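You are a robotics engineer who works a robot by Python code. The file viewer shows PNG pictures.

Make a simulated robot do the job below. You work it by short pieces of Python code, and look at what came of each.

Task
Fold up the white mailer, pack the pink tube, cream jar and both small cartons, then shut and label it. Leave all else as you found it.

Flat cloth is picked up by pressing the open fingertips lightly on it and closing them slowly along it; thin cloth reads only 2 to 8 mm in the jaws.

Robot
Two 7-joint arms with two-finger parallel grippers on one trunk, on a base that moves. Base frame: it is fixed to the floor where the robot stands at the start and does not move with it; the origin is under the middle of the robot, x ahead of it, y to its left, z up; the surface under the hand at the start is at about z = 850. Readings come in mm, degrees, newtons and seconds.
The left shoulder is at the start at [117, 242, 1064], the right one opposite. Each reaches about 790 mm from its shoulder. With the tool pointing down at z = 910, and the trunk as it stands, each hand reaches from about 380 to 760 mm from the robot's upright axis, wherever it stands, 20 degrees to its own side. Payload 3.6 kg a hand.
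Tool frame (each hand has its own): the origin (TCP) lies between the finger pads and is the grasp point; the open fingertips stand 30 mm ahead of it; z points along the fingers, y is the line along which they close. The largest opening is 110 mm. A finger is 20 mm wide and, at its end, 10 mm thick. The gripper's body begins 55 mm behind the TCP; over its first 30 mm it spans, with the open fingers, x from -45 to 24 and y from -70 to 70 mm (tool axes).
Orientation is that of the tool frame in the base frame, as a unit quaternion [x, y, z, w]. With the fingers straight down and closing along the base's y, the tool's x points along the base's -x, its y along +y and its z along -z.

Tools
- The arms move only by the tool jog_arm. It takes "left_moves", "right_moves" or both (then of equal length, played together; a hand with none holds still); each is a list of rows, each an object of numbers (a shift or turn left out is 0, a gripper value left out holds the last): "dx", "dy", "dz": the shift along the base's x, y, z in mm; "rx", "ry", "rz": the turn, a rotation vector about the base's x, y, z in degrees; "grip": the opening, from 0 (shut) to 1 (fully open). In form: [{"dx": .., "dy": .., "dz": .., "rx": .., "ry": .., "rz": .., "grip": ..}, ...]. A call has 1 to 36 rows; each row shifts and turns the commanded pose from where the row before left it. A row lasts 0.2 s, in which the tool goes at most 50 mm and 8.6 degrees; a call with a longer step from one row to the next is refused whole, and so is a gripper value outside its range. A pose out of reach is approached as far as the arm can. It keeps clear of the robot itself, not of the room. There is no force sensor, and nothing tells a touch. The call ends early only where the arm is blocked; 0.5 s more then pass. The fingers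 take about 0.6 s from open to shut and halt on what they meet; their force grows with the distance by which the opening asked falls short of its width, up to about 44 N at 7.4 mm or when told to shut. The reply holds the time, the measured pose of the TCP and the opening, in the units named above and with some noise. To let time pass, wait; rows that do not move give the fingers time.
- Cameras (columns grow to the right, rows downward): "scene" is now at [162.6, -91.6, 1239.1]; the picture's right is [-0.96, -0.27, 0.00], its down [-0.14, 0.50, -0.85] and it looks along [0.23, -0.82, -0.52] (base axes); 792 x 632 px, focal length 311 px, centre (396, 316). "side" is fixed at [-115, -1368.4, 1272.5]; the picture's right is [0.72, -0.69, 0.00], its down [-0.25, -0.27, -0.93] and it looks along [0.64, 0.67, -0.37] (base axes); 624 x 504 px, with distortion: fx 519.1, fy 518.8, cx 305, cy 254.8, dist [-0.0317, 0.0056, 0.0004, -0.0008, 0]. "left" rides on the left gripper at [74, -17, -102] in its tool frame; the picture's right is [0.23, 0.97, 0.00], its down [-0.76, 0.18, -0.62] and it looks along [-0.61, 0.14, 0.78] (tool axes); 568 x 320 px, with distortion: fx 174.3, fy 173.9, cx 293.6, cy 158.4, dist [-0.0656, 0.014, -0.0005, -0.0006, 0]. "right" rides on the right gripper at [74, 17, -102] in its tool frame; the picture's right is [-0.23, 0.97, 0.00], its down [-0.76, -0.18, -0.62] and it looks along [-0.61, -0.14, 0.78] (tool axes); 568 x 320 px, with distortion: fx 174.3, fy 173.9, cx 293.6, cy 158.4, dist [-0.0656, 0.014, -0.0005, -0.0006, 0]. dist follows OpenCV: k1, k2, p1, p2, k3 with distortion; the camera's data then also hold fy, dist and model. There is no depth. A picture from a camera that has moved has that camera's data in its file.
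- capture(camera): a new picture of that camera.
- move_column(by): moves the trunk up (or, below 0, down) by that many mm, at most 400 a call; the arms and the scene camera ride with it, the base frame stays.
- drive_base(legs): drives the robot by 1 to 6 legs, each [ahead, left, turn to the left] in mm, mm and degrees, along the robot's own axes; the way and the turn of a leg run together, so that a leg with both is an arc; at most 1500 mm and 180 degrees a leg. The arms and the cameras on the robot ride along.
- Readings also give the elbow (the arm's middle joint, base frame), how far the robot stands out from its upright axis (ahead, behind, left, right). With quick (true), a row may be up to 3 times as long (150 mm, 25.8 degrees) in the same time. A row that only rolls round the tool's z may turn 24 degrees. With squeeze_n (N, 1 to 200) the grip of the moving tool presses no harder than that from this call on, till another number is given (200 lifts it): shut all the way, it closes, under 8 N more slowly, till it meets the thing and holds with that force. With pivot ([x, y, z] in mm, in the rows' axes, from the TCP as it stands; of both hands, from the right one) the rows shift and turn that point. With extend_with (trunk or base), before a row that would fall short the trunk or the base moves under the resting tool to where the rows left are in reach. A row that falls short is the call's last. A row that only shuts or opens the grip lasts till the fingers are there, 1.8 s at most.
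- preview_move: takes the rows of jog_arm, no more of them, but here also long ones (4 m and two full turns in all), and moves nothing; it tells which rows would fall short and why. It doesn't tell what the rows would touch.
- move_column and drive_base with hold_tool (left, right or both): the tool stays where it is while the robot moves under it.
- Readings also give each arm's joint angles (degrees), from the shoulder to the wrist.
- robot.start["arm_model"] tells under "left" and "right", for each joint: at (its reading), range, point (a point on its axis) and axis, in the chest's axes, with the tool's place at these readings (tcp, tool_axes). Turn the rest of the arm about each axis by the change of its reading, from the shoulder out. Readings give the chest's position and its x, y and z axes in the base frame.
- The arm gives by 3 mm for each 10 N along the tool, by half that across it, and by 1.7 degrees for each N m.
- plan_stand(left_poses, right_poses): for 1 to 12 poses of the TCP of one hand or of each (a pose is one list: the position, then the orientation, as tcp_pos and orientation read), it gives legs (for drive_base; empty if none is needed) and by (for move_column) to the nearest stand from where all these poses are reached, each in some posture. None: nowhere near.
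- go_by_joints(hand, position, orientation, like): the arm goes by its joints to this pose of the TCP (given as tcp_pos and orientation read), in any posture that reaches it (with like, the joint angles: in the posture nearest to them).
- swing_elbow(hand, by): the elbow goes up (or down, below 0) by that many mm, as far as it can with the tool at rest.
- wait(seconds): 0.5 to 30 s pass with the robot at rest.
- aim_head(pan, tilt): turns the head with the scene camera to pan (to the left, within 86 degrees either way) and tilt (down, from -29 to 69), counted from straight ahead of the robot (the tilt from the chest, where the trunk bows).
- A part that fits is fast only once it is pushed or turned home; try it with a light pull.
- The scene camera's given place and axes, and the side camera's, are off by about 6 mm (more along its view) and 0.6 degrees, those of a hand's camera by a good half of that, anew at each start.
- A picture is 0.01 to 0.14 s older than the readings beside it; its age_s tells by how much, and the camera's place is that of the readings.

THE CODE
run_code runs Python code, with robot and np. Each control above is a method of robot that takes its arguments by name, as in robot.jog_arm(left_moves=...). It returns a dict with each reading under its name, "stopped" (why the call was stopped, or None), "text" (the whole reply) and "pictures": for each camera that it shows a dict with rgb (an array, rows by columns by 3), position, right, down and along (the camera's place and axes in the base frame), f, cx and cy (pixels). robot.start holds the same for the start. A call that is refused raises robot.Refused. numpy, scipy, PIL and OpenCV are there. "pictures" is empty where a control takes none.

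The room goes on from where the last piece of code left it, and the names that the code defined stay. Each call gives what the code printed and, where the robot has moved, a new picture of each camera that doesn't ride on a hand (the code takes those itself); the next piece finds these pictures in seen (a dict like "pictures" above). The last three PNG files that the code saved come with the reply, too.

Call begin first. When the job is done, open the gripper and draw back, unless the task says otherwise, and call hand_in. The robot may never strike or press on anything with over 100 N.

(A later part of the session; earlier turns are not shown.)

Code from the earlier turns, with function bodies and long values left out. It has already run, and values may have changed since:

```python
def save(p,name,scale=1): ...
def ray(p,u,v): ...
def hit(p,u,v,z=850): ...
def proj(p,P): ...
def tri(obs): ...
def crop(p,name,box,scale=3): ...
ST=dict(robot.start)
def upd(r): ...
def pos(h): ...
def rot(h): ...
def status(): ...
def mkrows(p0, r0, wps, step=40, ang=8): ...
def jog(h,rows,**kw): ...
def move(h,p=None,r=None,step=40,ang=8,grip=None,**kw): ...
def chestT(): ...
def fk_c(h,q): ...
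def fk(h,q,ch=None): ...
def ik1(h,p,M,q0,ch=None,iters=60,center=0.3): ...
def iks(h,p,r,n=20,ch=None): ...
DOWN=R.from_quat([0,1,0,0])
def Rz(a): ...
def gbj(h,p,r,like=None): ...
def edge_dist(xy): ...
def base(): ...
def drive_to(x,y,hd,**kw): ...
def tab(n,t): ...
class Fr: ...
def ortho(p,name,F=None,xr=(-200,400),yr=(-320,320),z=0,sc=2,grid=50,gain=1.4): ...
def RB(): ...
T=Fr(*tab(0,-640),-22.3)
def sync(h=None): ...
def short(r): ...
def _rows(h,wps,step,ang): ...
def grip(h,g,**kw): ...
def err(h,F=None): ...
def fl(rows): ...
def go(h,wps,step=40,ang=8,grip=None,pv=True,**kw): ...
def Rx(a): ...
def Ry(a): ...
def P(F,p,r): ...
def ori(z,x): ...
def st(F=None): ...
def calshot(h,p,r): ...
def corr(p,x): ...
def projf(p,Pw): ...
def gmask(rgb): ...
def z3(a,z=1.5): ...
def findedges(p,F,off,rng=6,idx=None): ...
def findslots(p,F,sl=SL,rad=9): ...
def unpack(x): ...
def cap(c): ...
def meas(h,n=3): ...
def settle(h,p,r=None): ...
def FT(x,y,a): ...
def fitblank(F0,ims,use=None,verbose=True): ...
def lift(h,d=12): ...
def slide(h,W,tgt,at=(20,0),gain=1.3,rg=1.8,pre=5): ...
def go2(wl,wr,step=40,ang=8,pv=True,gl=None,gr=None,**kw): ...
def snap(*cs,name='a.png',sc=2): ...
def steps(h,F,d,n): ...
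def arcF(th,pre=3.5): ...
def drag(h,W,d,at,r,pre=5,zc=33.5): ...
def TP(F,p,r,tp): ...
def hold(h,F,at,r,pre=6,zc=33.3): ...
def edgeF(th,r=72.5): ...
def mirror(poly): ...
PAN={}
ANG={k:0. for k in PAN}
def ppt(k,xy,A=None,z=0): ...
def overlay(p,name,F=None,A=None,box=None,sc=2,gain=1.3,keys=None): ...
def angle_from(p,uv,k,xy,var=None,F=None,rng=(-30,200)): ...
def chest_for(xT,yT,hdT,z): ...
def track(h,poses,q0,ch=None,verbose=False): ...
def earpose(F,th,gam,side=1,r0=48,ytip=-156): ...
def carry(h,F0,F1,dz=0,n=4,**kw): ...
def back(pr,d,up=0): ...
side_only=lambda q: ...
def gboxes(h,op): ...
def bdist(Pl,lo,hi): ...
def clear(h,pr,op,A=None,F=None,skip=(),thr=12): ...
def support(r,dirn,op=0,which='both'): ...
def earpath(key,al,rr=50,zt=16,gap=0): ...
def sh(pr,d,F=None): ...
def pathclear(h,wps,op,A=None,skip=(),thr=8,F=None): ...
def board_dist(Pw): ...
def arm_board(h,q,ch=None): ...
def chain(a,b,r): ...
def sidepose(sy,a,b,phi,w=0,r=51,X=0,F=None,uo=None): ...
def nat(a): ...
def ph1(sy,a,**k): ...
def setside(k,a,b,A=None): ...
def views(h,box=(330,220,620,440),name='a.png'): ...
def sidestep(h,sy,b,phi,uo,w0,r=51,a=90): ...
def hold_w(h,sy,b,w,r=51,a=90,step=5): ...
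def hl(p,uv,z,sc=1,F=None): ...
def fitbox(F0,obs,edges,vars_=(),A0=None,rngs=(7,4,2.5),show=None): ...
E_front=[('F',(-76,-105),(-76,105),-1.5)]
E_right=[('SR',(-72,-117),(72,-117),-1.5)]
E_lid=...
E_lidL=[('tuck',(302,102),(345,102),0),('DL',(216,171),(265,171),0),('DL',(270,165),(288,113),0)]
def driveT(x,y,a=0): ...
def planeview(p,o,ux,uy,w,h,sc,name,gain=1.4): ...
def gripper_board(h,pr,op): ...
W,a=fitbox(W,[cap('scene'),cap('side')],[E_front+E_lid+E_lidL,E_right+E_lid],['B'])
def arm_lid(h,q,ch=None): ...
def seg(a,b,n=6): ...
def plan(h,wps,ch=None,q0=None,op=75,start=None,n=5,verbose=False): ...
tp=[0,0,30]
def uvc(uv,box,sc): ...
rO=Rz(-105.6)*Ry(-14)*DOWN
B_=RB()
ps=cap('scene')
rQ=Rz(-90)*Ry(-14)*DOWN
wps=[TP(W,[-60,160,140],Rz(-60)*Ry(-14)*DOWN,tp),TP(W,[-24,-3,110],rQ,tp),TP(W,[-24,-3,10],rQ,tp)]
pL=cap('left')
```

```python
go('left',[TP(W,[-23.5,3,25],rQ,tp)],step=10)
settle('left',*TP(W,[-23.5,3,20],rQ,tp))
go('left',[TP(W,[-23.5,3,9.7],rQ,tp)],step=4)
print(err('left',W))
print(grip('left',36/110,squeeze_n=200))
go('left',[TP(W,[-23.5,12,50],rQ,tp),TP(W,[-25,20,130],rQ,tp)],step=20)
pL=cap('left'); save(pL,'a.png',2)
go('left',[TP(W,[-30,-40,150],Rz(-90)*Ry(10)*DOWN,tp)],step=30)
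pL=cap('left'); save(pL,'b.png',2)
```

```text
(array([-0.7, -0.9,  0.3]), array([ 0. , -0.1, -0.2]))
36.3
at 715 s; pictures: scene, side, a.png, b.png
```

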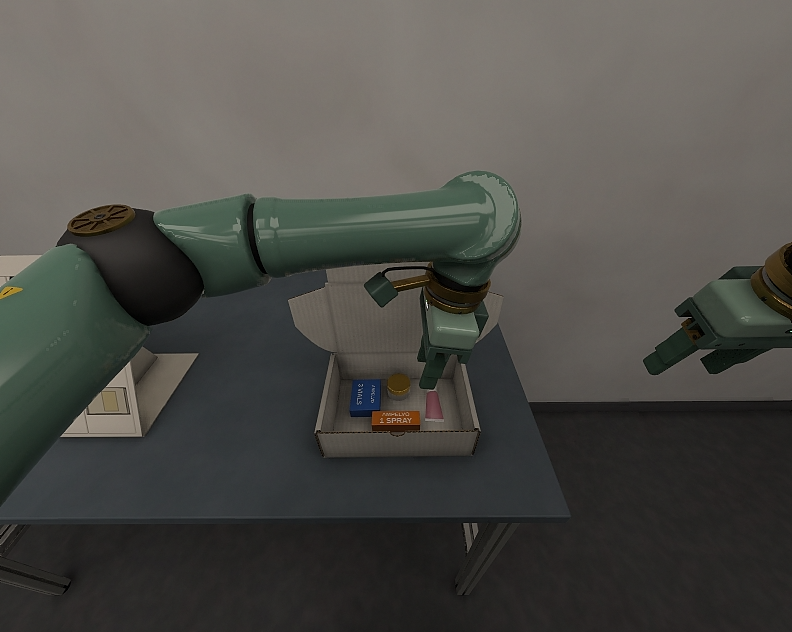

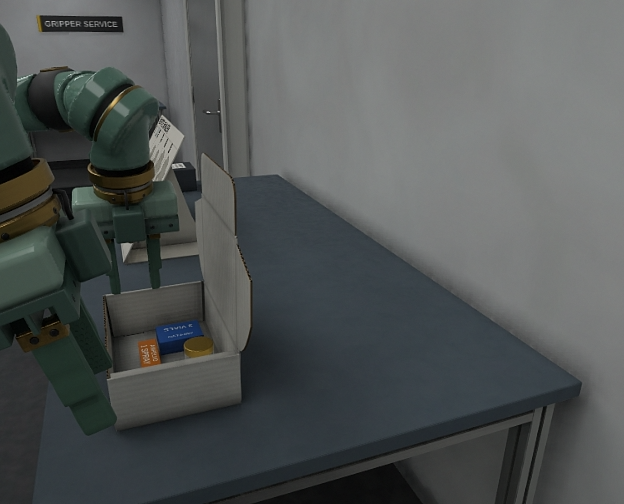

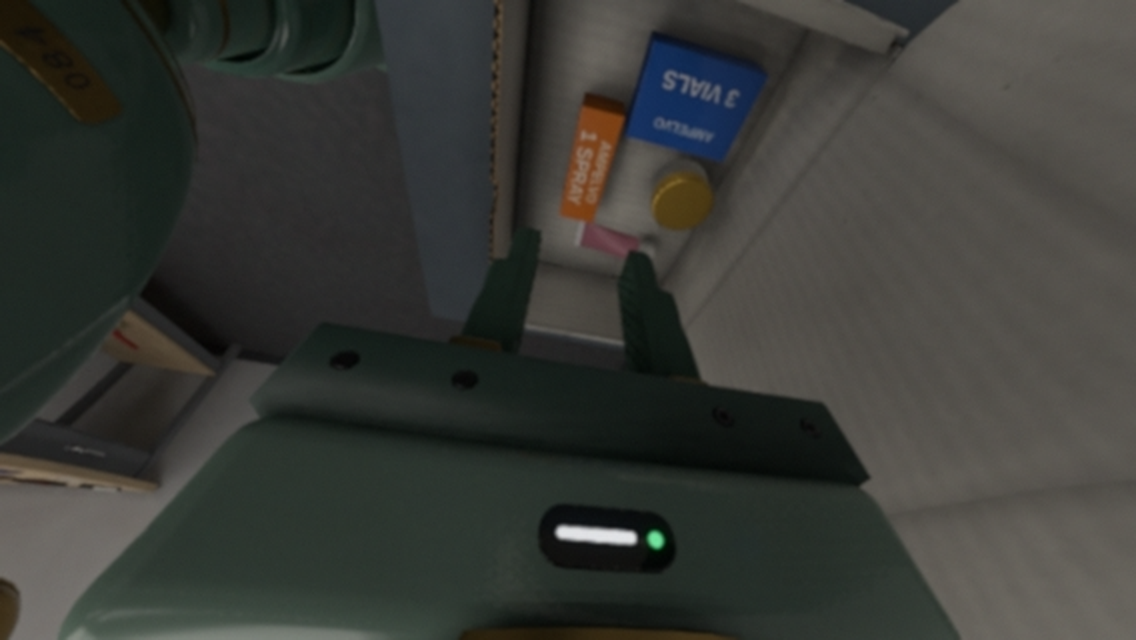

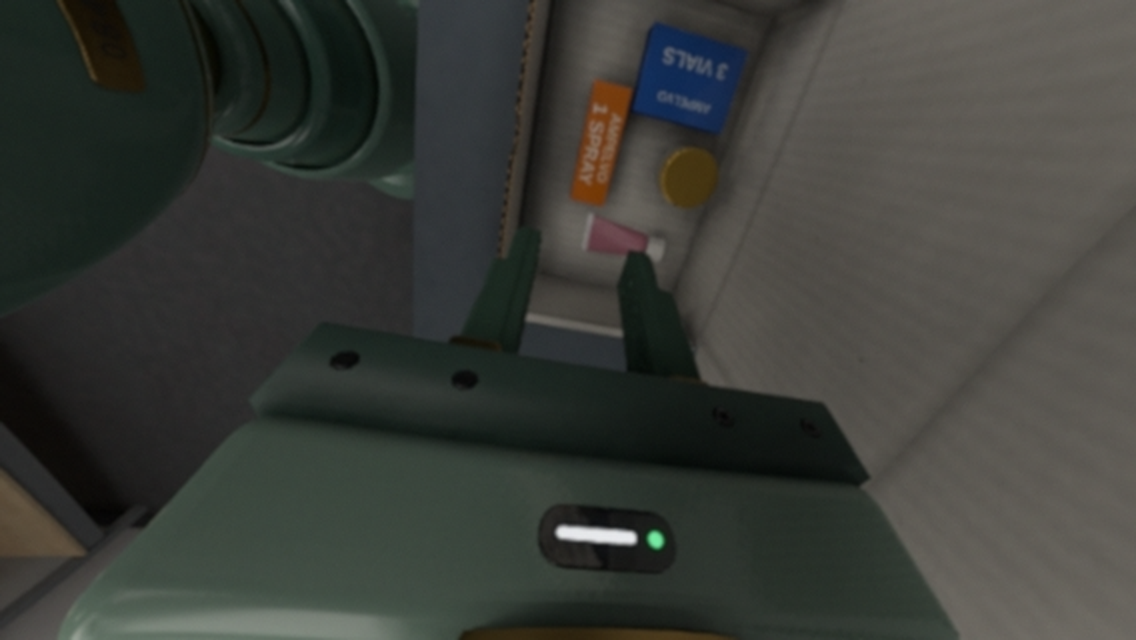

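```python
for k in ('B','lid','DL','DR','tuck','SL','PL','IL','F'): print(k,PAN[k])
print(E_lid,E_lidL)
rV=ori([0.55,-0.45,-0.7],[-0.5,0.5,-0.7])
wps=[TP(W,[-30,100,160],Rz(-70)*Ry(-10)*DOWN,tp),TP(W,[10,170,140],Rz(-45)*Ry(-20)*DOWN,tp)]
print(plan('left',wps,op=36),pathclear('left',wps,36,thr=25))
go('left',wps)
pL=cap('left'); overlay(pL,'a.png',sc=2); save(pL,'b.png',2)
```

```text
B ('base', (76, 0), (0, -1), [(76, -114), (149, -114), (149, 114), (76, 114)])
lid ('B', (149, 0), (0, -1), [(149, -107), (297, -107), (297, 107), (149, 107)])
DL ('lid', (0, 107), (1, 0), [(151, 107), (157, 126), (170, 143), (213, 171), (268, 171), (290, 107)])
DR ('lid', (0, -107), (-1, 0), [(151, -107), (157, -126), (170, -143), (213, -171), (268, -171), (290, -107)])
tuck ('lid', (297, 0), (0, -1), [(297, -102), (348, -102), (360, -96), (365, -84), (365, 84), (360, 96), (348, 102), (297, 102)])
SL ('base', (0, 117), (1, 0), [(-77, 117), (-77, 191), (77, 191), (77, 117)])
PL ('SL', (0, 191), (1, 0), [(-73, 191), (-73, 197), (73, 197), (73, 191)])
IL ('PL', (0, 197), (1, 0), [(-73, 197), (-71, 268), (-54, 268), (-54, 271), (-27, 271), (-27, 268), (27, 268), (27, 271), (54, 271), (54, 268), (71, 268), (73, 197)])
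F ('base', (-76, 0), (0, 1), [(-76, -114), (-149, -114), (-149, -10), (-139, 0), (-149, 10), (-149, 114), (-76, 114)])
[('tuck', (365, -80), (365, 80), 0), ('tuck', (302, -102), (345, -102), 0), ('DR', (216, -171), (265, -171), 0), ('DR', (270, -165), (288, -113), 0)] [('tuck', (302, 102), (345, 102), 0), ('DL', (216, 171), (265, 171), 0), ('DL', (270, 165), (288, 113), 0)]
(27, 191, (187, 'body'), 24, array([ 96.,  51., -81., 117., 112., -93.,  49.])) {}
at 718 s; pictures: scene, side, a.png, b.png
```

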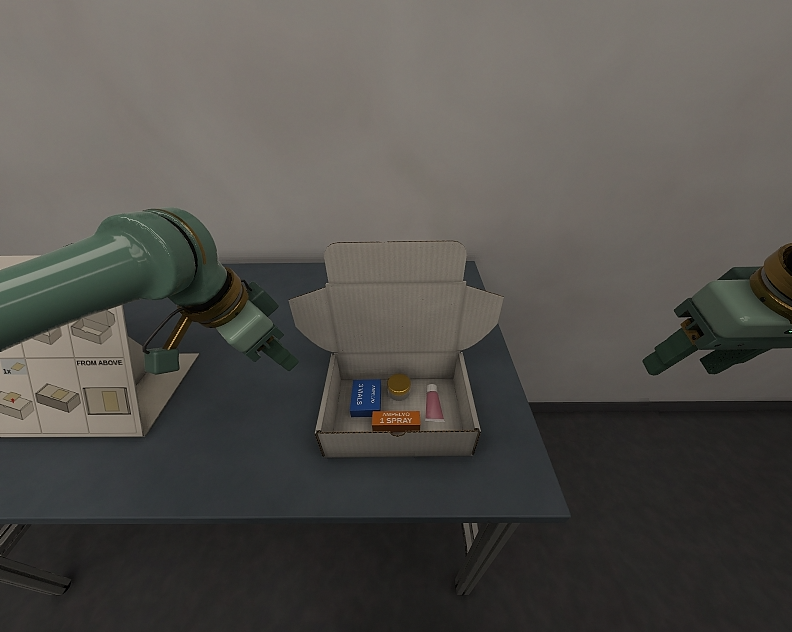

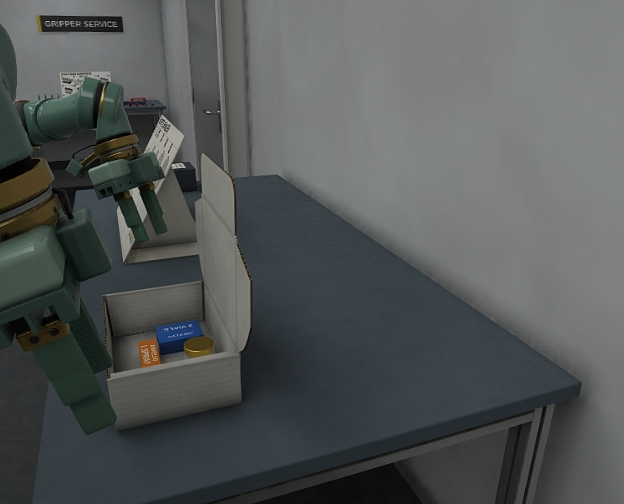

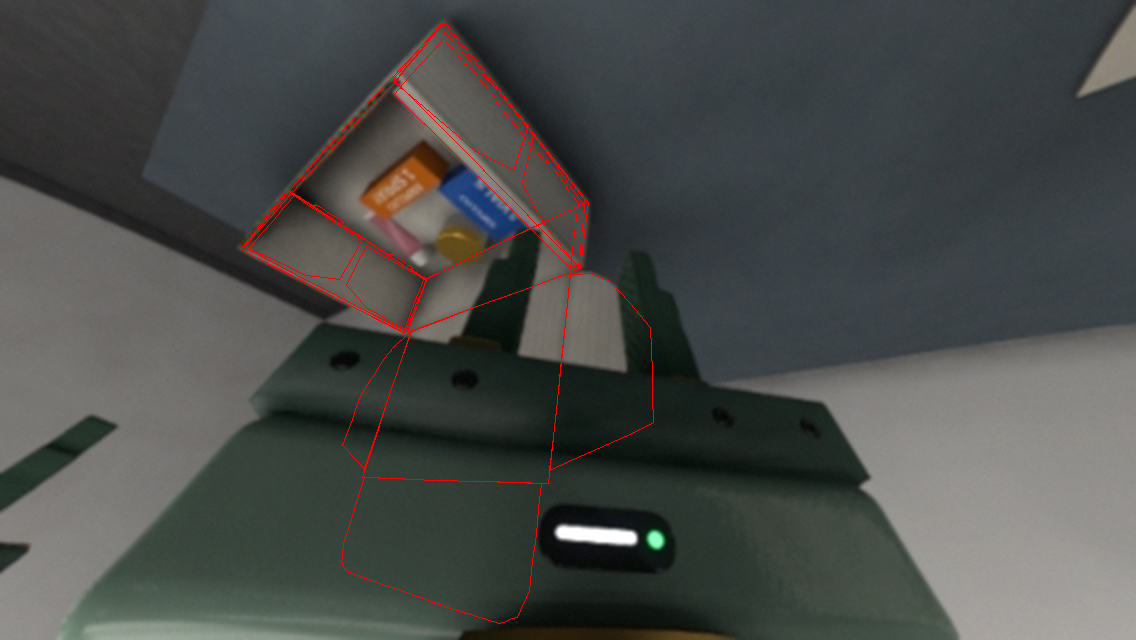

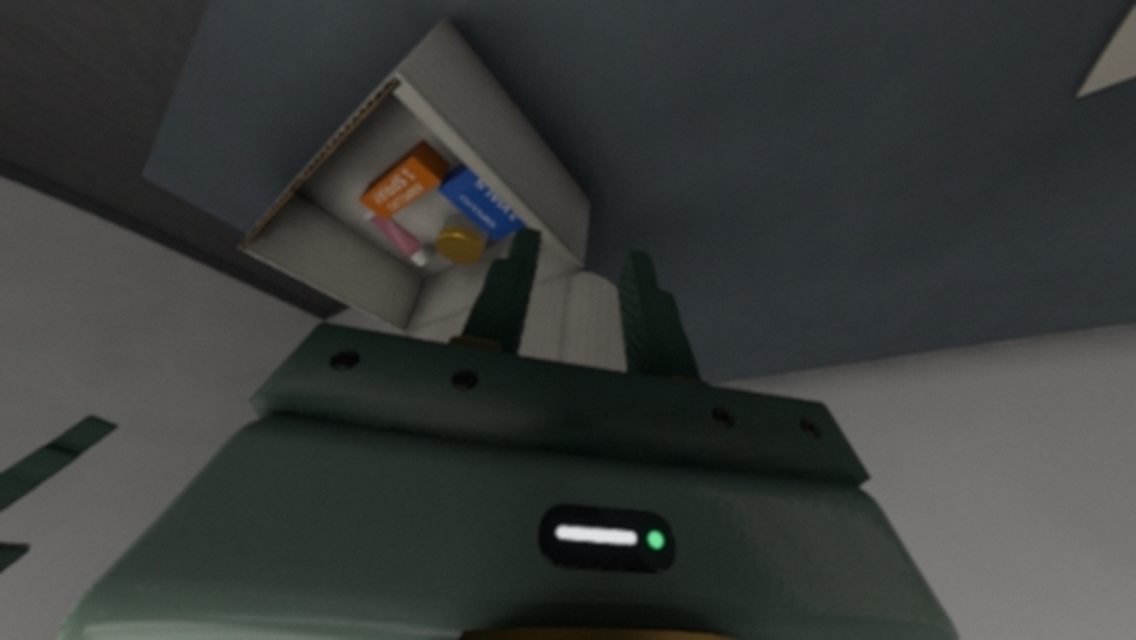

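```python
W,aa=fitbox(W,[cap('scene'),cap('side')],[E_front+E_lid+E_lidL,E_right+E_lid],['lid','DL','DR','tuck'])
def AA(**kw): A=dict(ANG); A.update(kw); return A
def ppose(k,tip,zdir,xdir,A,zo=0,F=None):
    """tool pose with the fingertip centre at flat point tip of panel k; zdir,xdir in flat axes (x,y,n)"""
    o=ppt(k,tip,A,zo)[0]; ex=ppt(k,np.array(tip)+[1,0],A,zo)[0]-o; ey=ppt(k,np.array(tip)+[0,1],A,zo)[0]-o; M=np.c_[ex,ey,np.cross(ex,ey)]
    return TP(F or W,o,ori(M@np.array(zdir,float),M@np.array(xdir,float)),[0,0,30])
def flap(side,phi,tau=40,out=0,tipx=248,tipd=36,**kw):
    s=1 if side=='DL' else -1; c,sn=np.cos(np.radians(tau)),np.sin(np.radians(tau))
    A=AA(**{side:phi},**kw)
    return ppose(side,(tipx+out*c,s*(107+tipd+out*sn)),(-c,-s*sn,0),(-sn,s*c,0),A),A
for h,side,q0 in (('left','DL',ST['left_joint angles']),('right','DR',[96,51,-81,117,112,-93,49])):
  for tau in (35,45):
    ps_=[flap(side,f,tau)[0] for f in range(0,141,20)]
    m,qs=track(h,ps_,q0); print(h,tau,round(m),qs[0].round(),qs[-1].round(),min(arm_board(h,q) for q in qs))
    for f in (0,60,100,138):
        pr,A=flap(side,f,tau); print('  ',f,clear(h,pr,3,A,skip=[(side,'t'),(side,'f')],thr=20))
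```

```text
box at T [148.1  -9.3] -0.25 {'lid': np.float64(-0.4), 'DL': np.float64(-1.1), 'DR': np.float64(1.1), 'tuck': np.float64(2.4)} [70, 47] med 0.25
left 35 11 [  82.   37.  -56.   81.  134. -107.  -13.] [ 128.    2. -120.   89.  128. -104.  161.] 103
   0 []
   60 []
   100 []
   138 [('lid', 'tipA', 20), ('lid', 'tipB', 10), ('lid', 'fB', 18), ('tuck', 'rail', 5), ('tuck', 'body', 9)]
left 45 4 [  73.   36.  -45.   81.  135. -107.  -17.] [ 130.   -5. -125.   90.  126. -106.  168.] 84
   0 []
   60 []
   100 []
   138 [('lid', 'tipB', 11), ('tuck', 'rail', 14)]
right 35 10 [  82.   38.  -57.   82.  135. -107.  -14.] [ 128.    3. -121.   91.  127. -104.  162.] 378
   0 []
   60 []
   100 []
   138 [('lid', 'tipA', 10), ('lid', 'tipB', 20), ('lid', 'fA', 18), ('tuck', 'rail', 5), ('tuck', 'body', 9)]
right 45 4 [  73.   38.  -45.   82.  136. -106.  -18.] [ 131.   -3. -126.   92.  126. -105.  168.] 365
   0 []
   60 []
   100 []
   138 [('lid', 'tipA', 11), ('tuck', 'rail', 14)]
at 718 s; pictures: none, as the robot has not moved
```

```python
ANG.update(lid=-0.3,tuck=1.5)
FLK=dict(tau=42,tipx=246,tipd=40)
pre=flap('DL',0,out=55,**FLK)[0]; g0=flap('DL',0,**FLK)[0]
wps=[sh(pre,[-70,10,0]),pre]
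print(plan('left',wps+[g0],op=30),pathclear('left',wps+[g0],30,thr=20))
go('left',wps,grip=30/110)
settle('left',*pre)
go('left',[g0],step=15)
settle('left',*g0)
pL=cap('left'); overlay(pL,'a.png',sc=2); st(W)
```

```text
(18, 58, (59, 'cam'), -54, array([  75.,   37.,  -48.,   81.,  135., -107.,  -16.])) {('DL', 'tipA'): 15, ('DL', 'tipB'): 15, ('DL', 'fA'): 15, ('DL', 'fB'): 15}
left tcp [ 81.6 168.9 194.7] z [-0.03 -0.67 -0.74] x [-0.02  0.74 -0.67] open 30.3 J [  81   40  -58   81  138 -100  -21] err [-1.   1.9  1.3] [-0.3 -0.1 -0.1]
right tcp [ -78.4 -336.   230.8] z [ 0.26 -0.   -0.97] x [-0.97 -0.   -0.26] open 58.4 J [  1 118  15 130 126 -78  69] err [-0.3  0.1  0.2] [0. 0. 0.]
chest [-423.    3.  328.] t 722.1
at 722 s; pictures: scene, side, a.png
```

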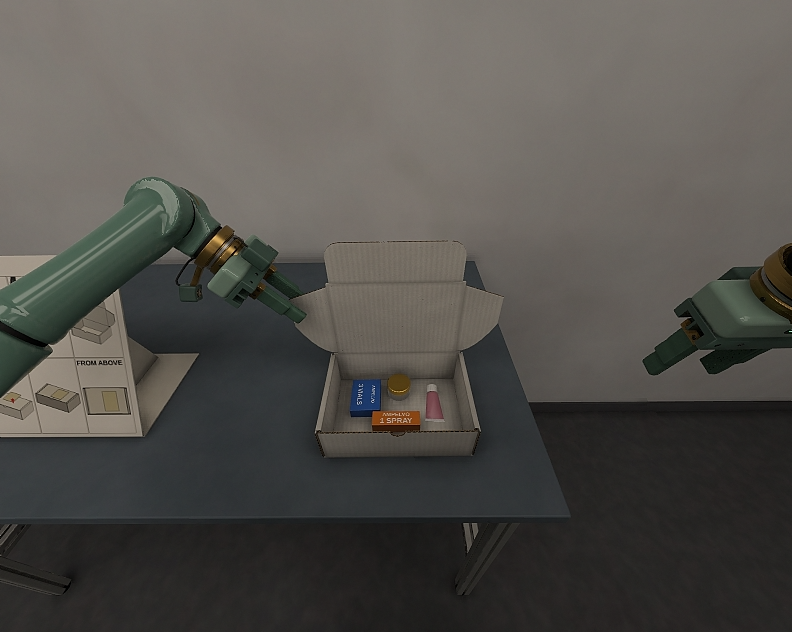

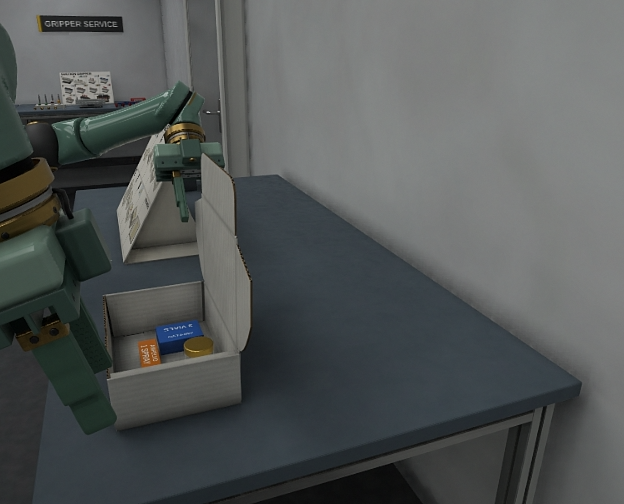

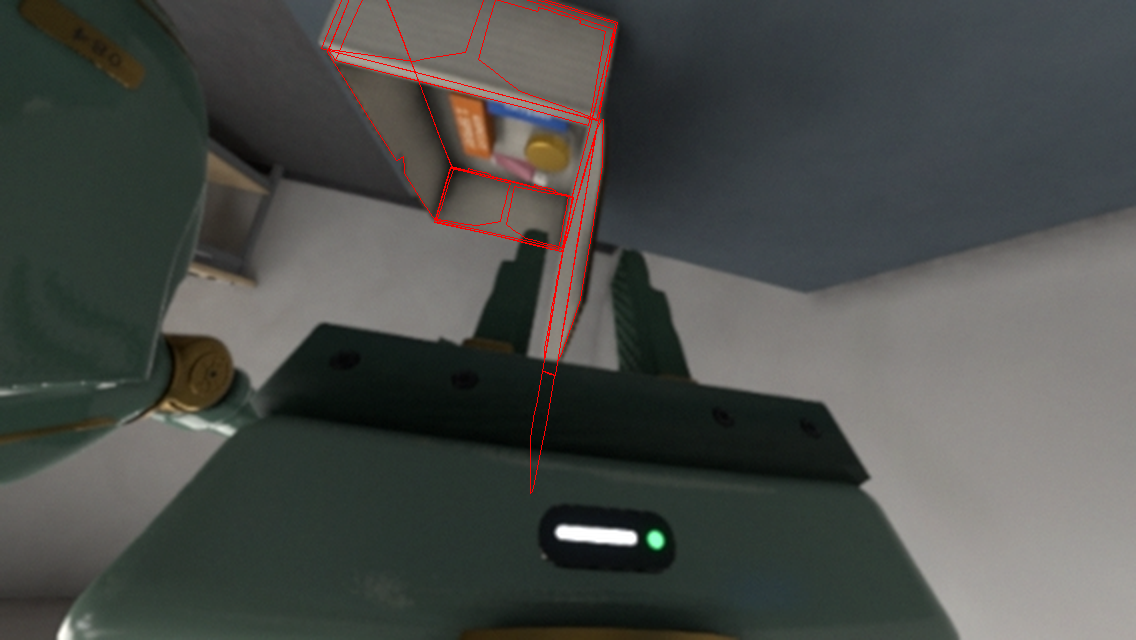

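```python
print(grip('left',8/110)); print(grip('left',0))
go('left',[flap('DL',f,**FLK)[0] for f in range(5,51,5)],ang=5.5)
print(err('left',W))
ps=cap('scene'); A=AA(DL=50)
overlay(ps,'a.png',A=A,box=(250,200,560,500),sc=3)
overlay(cap('left'),'b.png',A=A,sc=2)
```

```text
8.5
2.1
(array([0.9, 0.1, 0.8]), array([-1. , -0.3,  0. ]))
at 726 s; pictures: scene, side, a.png, b.png
```

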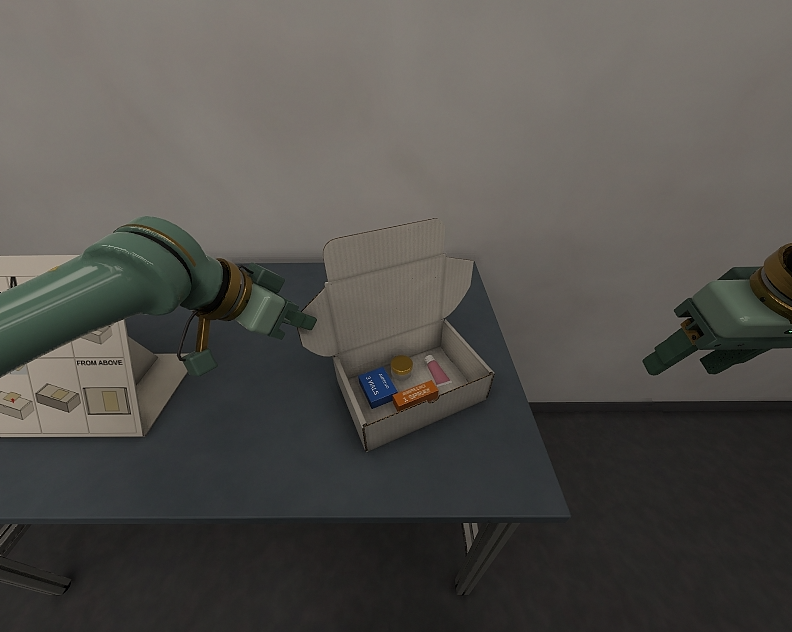

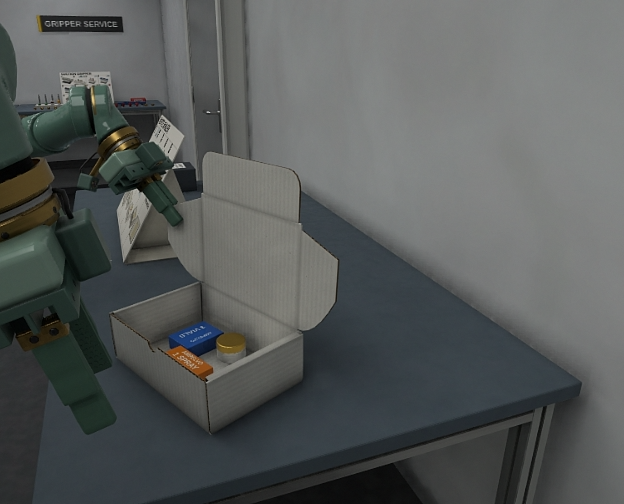

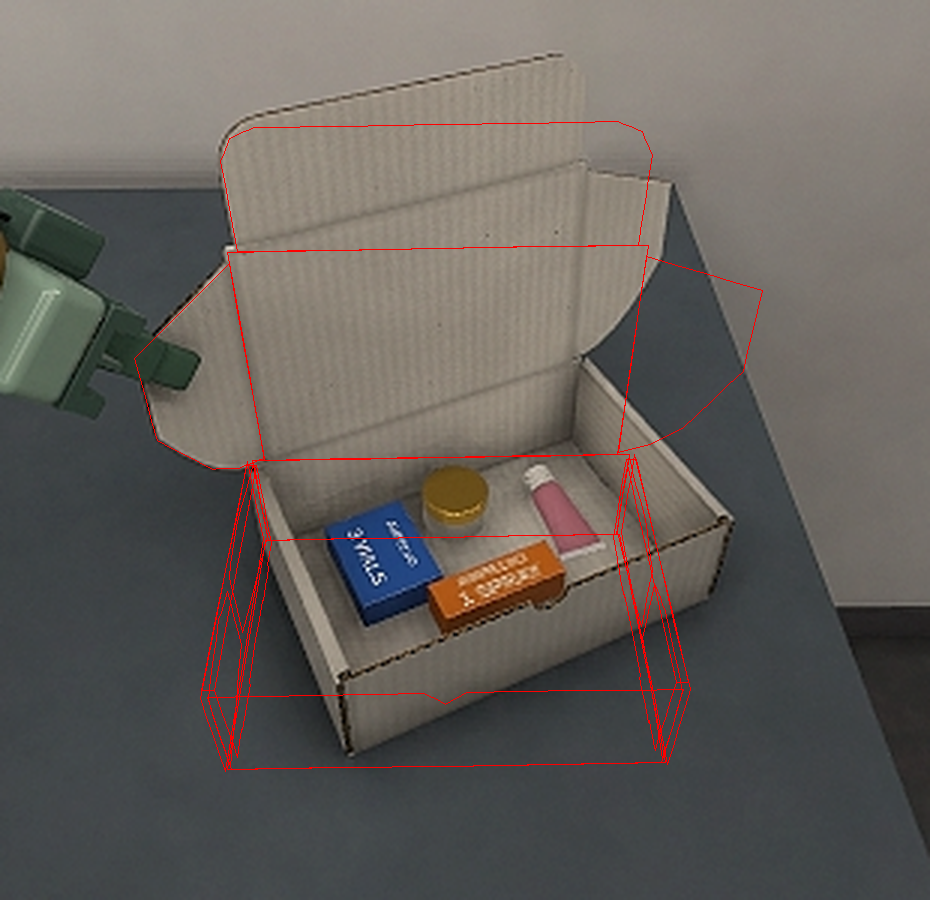

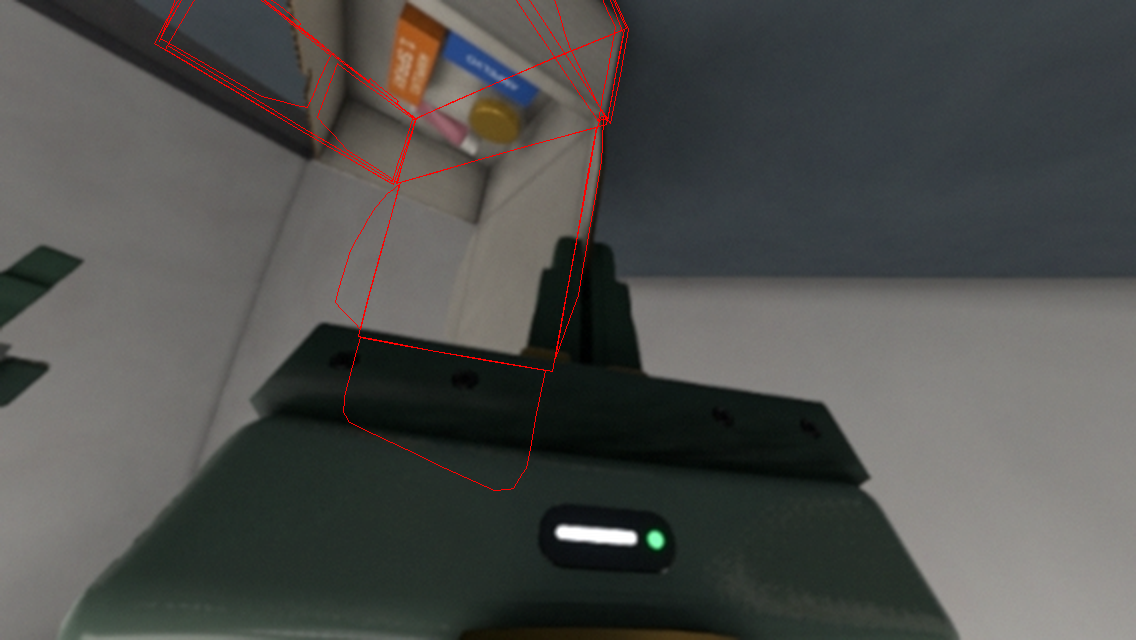

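```python
W0=W
def rotF(F,pt,da):
    c=F.w([*pt,0])[:2]; o=c+Rz(da).apply([*(F.o[:2]-c),0])[:2]; return Fr(o[0],o[1],F.a+da)
ps=cap('scene'); pd=cap('side')
fr=T.l(hit(ps,*uvc((712,598),(250,200),3))); fl_=T.l(hit(ps,*uvc((350,757),(250,200),3))); print(fr,fl_)
da=np.degrees(np.arctan2(*((fl_-fr)[[1,0]])))-90-(W0.a-T.a); print(da)
W1=rotF(W0,(79,107),da)
W1,aa=fitbox(W1,[ps,pd],[E_front+E_lid+E_lidL[:1],E_front+E_right+E_lid],['lid','DR','tuck'],A0=AA(DL=50-da))
A=AA(DL=50-(W1.a-W0.a),**aa)
overlay(ps,'a.png',F=W1,A=A,box=(250,200,560,500),sc=3)
overlay(pd,'b.png',F=W1,A=A,box=(80,120,380,450),sc=3)
print(W0.w(ppt('DL',[(250,107)],AA())),W1.w(ppt('DL',[(250,107)],A)))
```

```text
[ 173.52049657 -174.59568896    0.        ] [78.42117708 42.25837341  0.        ]
23.93176954289027
box at T [197.5 -34.3] 23.88 {'lid': np.float64(-1.6), 'DR': np.float64(1.2), 'tuck': np.float64(4.3)} [55, 69] med 0.2
[[ 292.92363075 -706.31658625 1025.10078905]] [[ 293.70467913 -706.30223012 1024.99376942]]
at 726 s; pictures: a.png, b.png
```

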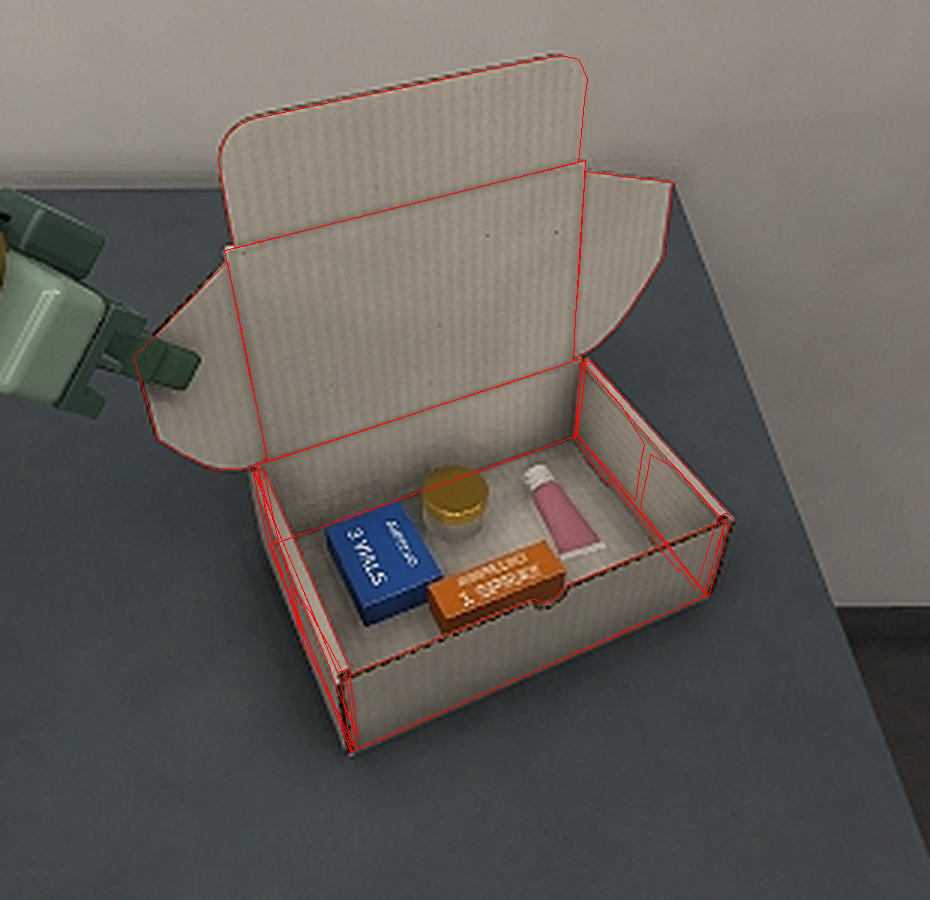

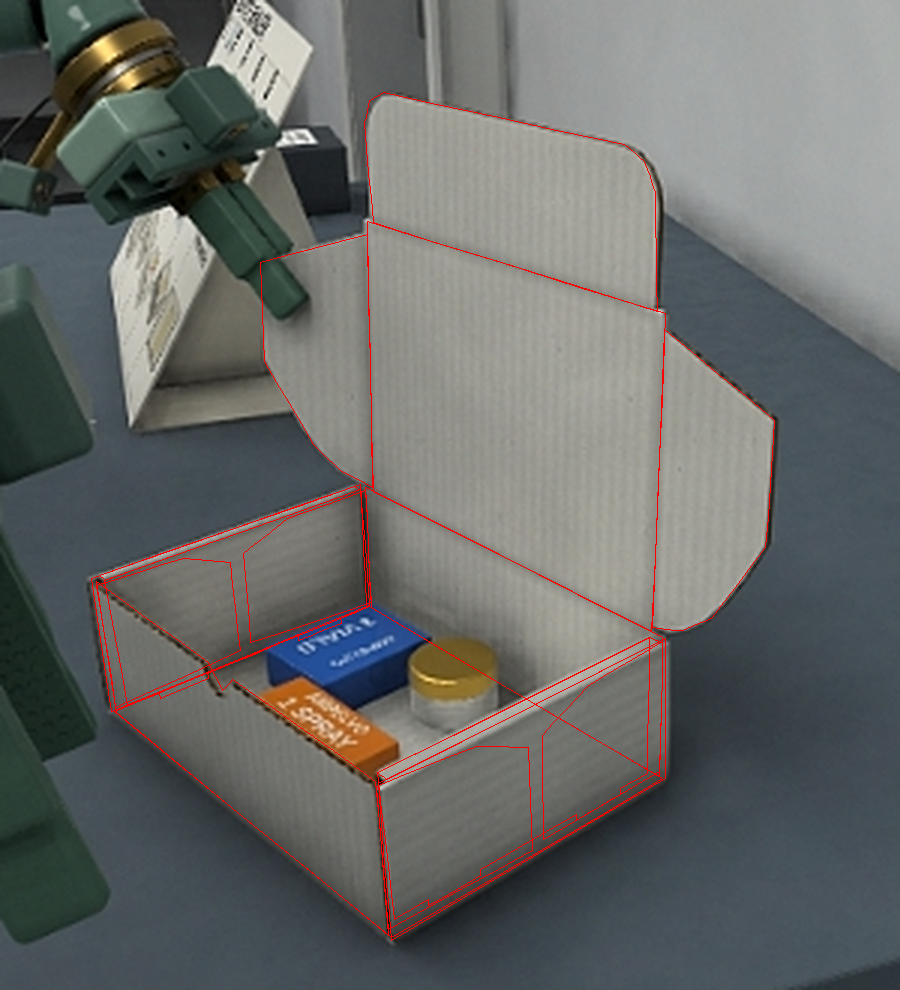

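```python
def flapF(F,side,phi,tau=42,out=0,tipx=246,tipd=40,**kw):
    s=1 if side=='DL' else -1; c,sn=np.cos(np.radians(tau)),np.sin(np.radians(tau))
    A=AA(**{side:phi},**kw)
    return ppose(side,(tipx+out*c,s*(107+tipd+out*sn)),(-c,-s*sn,0),(-sn,s*c,0),A,F=F)
qR=[81,40,-58,81,138,-100,-21]
for nm,pr in (('pre',flapF(W1,'DR',0,out=45)),('g',flapF(W1,'DR',0))):
    print(nm,T.l(pr[0]).round(),track('right',[pr],qR,verbose=True)[0])
stage=TP(T,[130,-330,200],Rz(60)*Ry(-30)*DOWN,tp)
q1,ep,er,mg,el=ik1('right',stage[0],stage[1].as_matrix(),[90,60,-70,100,125,-100,30]); print(q1.round(),mg)
q0=np.array(ST['right_joint angles'])
for t in np.linspace(0,1,7):
    p_,M_,pt_,_=fk('right',q0+(q1-q0)*t); print(T.l(p_).round(),T.l(pt_[3]).round(),T.l(pt_[5]).round())
```

```text
[  89.    7.   20.   26.   75. -150.  -45.] -110 [  53. -292.  299.]
pre [ 354. -181.  227.] -110.3839605057105
[  97.    6.   12.    3.   66. -127.  -63.] -79 [  55. -286.  345.]
g [ 341. -154.  193.] -78.66237706573469
[ 81.  80. -57. 113. 135. -93.   1.] 29.485647846454214
[  68. -344.  234.] [-206. -518.  474.] [  19. -343.  417.]
[  67. -379.  240.] [-237. -535.  445.] [  12. -389.  422.]
[  68. -399.  238.] [-253. -548.  409.] [   9. -424.  416.]
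[  75. -403.  230.] [-253. -556.  372.] [  13. -446.  405.]
[  87. -392.  223.] [-237. -559.  342.] [  27. -453.  393.]
[ 104. -371.  221.] [-210. -556.  321.] [  49. -445.  387.]
[ 123. -343.  226.] [-176. -549.  316.] [  75. -425.  391.]
at 726 s; pictures: none, as the robot has not moved
```

```python
r=gbj('right',*stage,like=q1); short(r); sync('right')
print(grip('right',0,squeeze_n=200))
rS=Rz(90)*Ry(-20)*DOWN
wps=[TP(W1,[-50,-170,100],rS,tp),TP(W1,[-50,-140,40],rS,tp)]
arc=[TP(rotF(W0,(79,107),a),[-50,-129.5,40],rS,tp) for a in (24,20,16,12,8,4,0)]
print(plan('right',wps+arc,op=0,n=3),pathclear('right',wps,0,F=W1,thr=15))
go('right',wps); settle('right',*wps[-1])
go('right',arc,step=10)
print(err('right',W),err('left',W))
ps=cap('scene'); overlay(ps,'a.png',F=W0,A=AA(DL=50),box=(250,200,560,500),sc=3)
```

```text
0.1
(27, 511, (545, 'tipA'), -30, array([ 75.,  49., -76., 117., 109., -89.,   1.])) {('SR', 'tipA'): 14, ('SR', 'tipB'): 14}
(array([-2.7, -0. ,  0.9]), array([-0. ,  0.3, -0.1])) (array([1.3, 2.5, 0.8]), array([-0.3, -0.4,  0.1]))
at 736 s; pictures: scene, side, a.png
```

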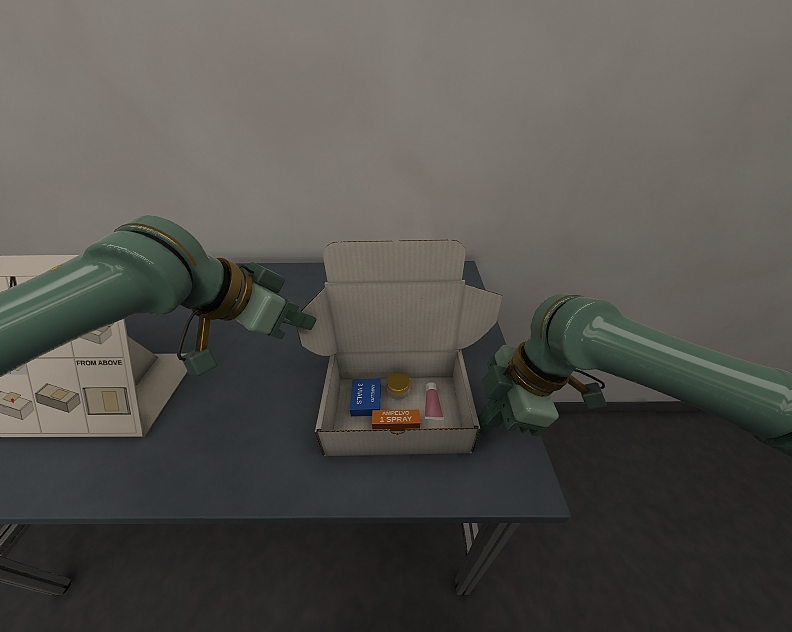

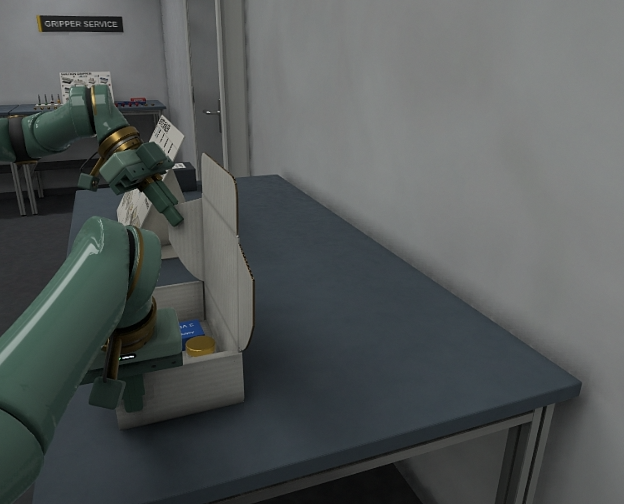

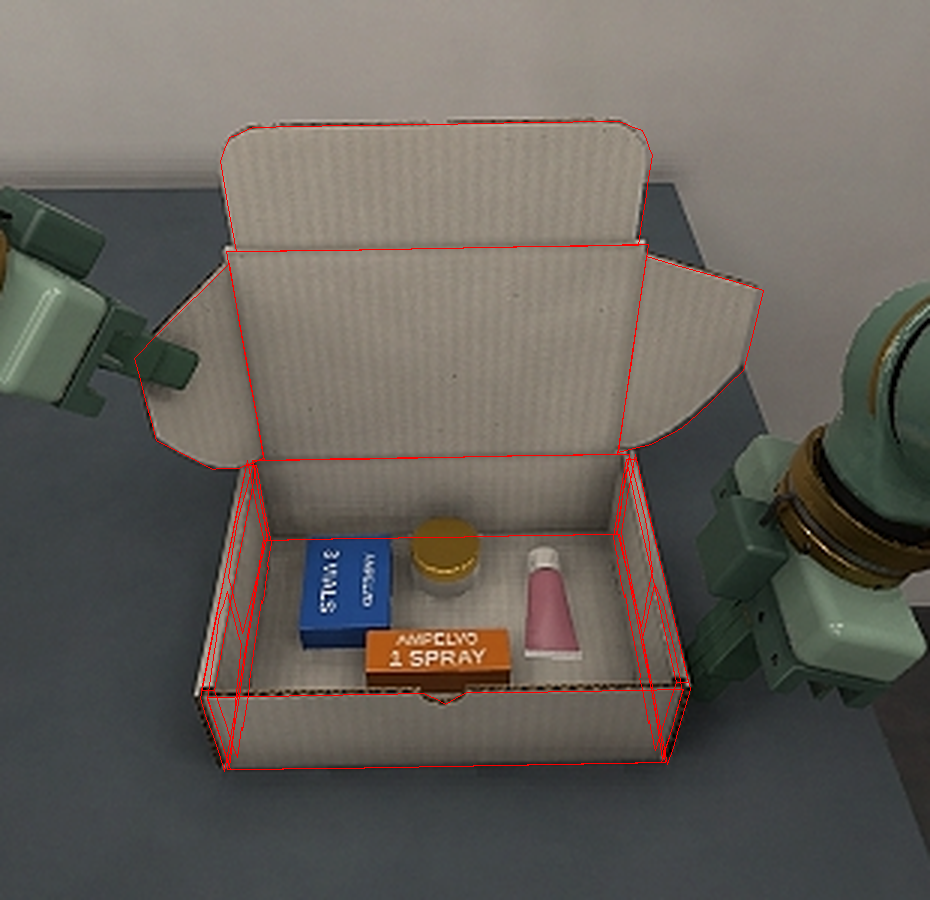

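```python
go('left',[flap('DL',f,**FLK)[0] for f in range(55,101,5)],ang=5.5)
print(err('left',W),np.round(ST['left_joint angles']))
overlay(cap('side'),'a.png',F=W0,A=AA(DL=100),box=(80,120,380,450),sc=3)
go('left',[flap('DL',f,**FLK)[0] for f in range(105,136,5)],ang=5.5)
print(err('left',W),np.round(ST['left_joint angles']))
overlay(cap('left'),'b.png',A=AA(DL=135),sc=2)
```

```text
(array([-0.8,  0.5,  2.5]), array([ 0.2, -0.7,  0.5])) [ 100.   27.  -87.  120.   96. -126.  142.]
(array([0.6, 1.8, 1.7]), array([ 0.5, -0.5,  0.3])) [ 118.    5. -110.   94.  121. -123.  173.]
at 740 s; pictures: scene, side, a.png, b.png
```

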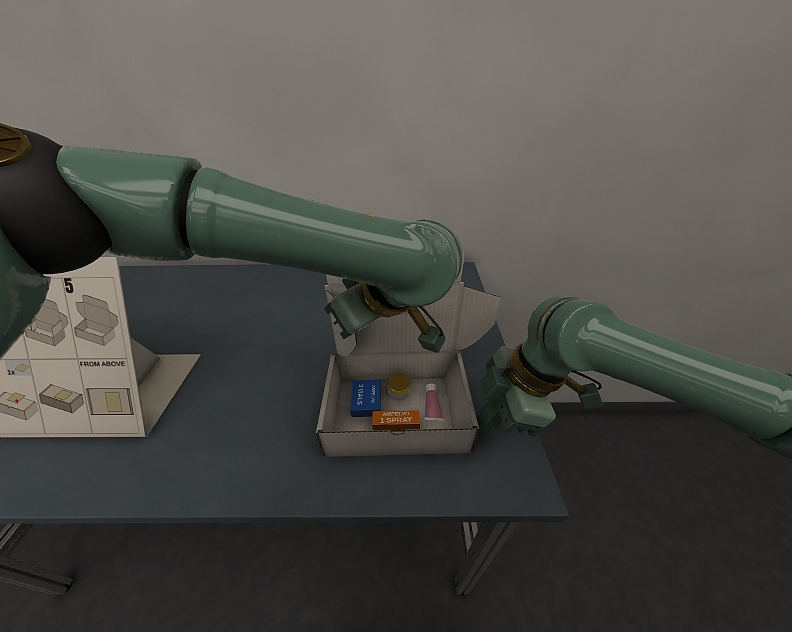

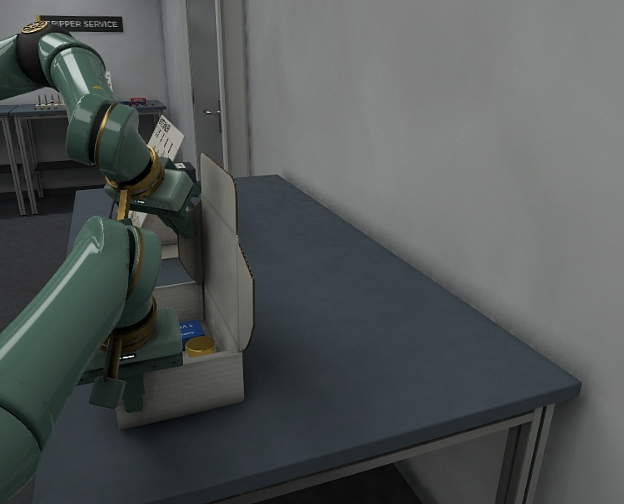

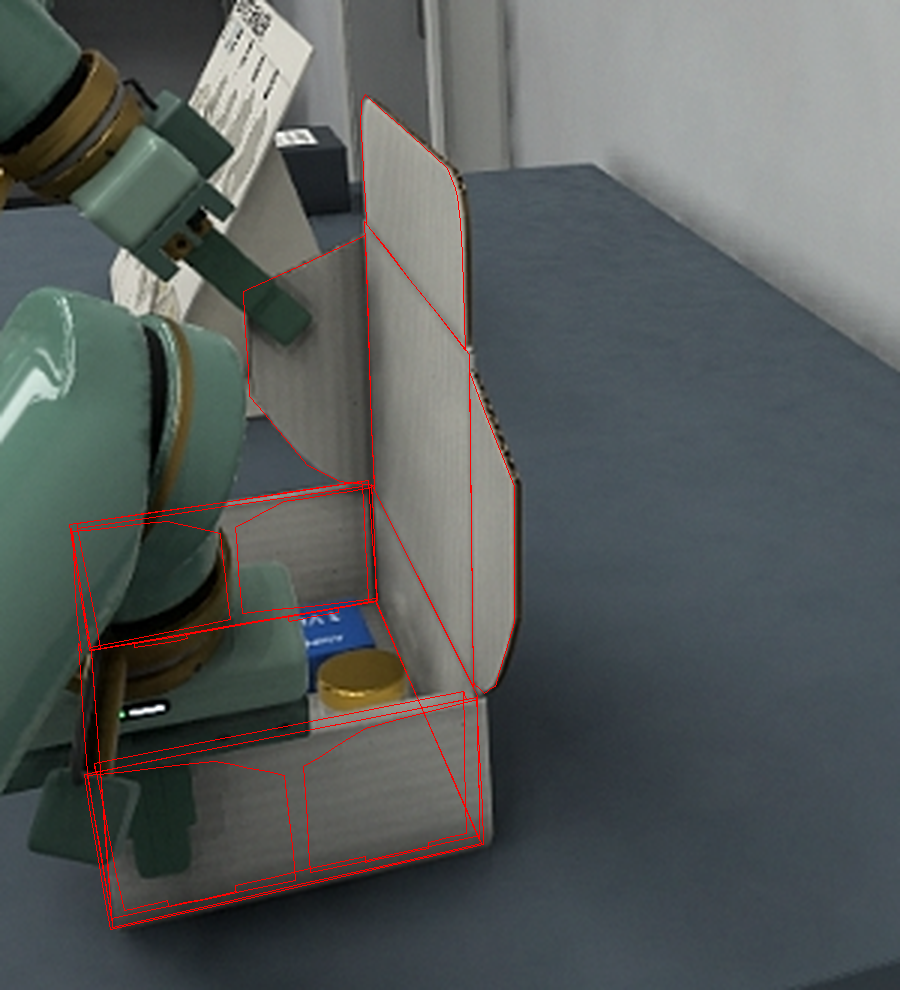

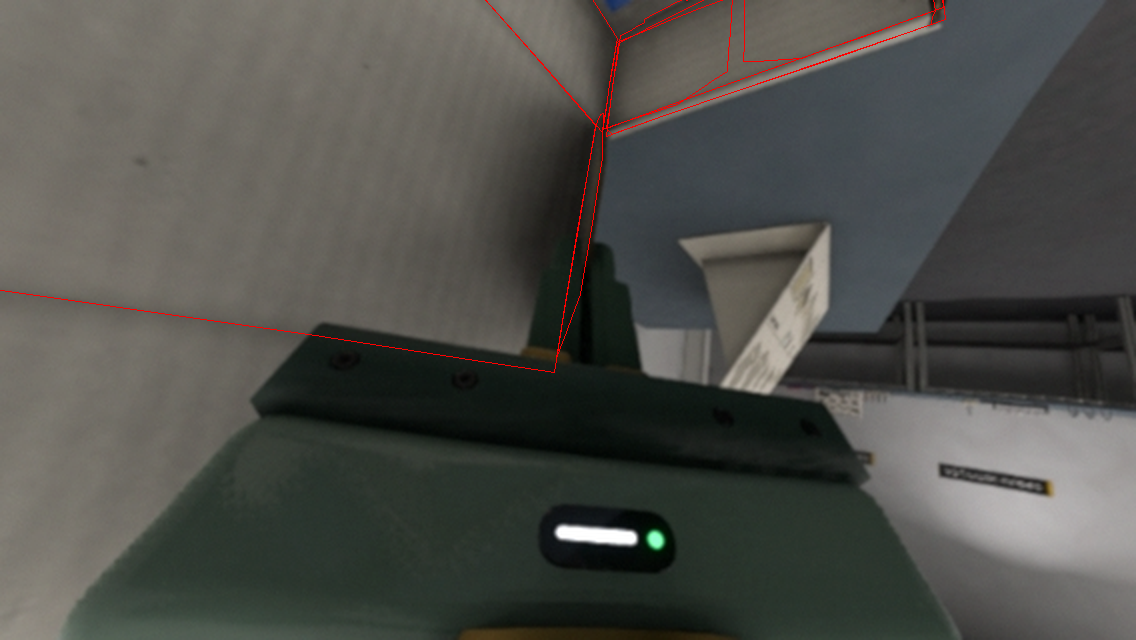

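```python
go('left',[flap('DL',f,**FLK)[0] for f in (130,122,114,106,98,92)],ang=8)
print(grip('left',34/110))
go('left',[flap('DL',92,out=50,**FLK)[0]],step=20)
E_DL=[('DL',(216,171),(265,171),0),('DL',(270,165),(288,113),0),('DL',(175,147),(210,169),0)]
ps=cap('scene'); pL=cap('left')
W2,aa=fitbox(W0,[ps,pL],[E_front+E_lid+E_DL,E_DL],['lid','DL'],A0=AA(DL=88))
overlay(ps,'a.png',F=W2,A=AA(**aa),box=(250,200,560,500),sc=3)
overlay(pL,'b.png',F=W2,A=AA(**aa),sc=2)
```

```text
34.1
box at T [150.   -6.5] -0.57 {'lid': np.float64(0.2), 'DL': np.float64(91.0)} [61, 15] med 0.22
at 744 s; pictures: scene, side, a.png, b.png
```

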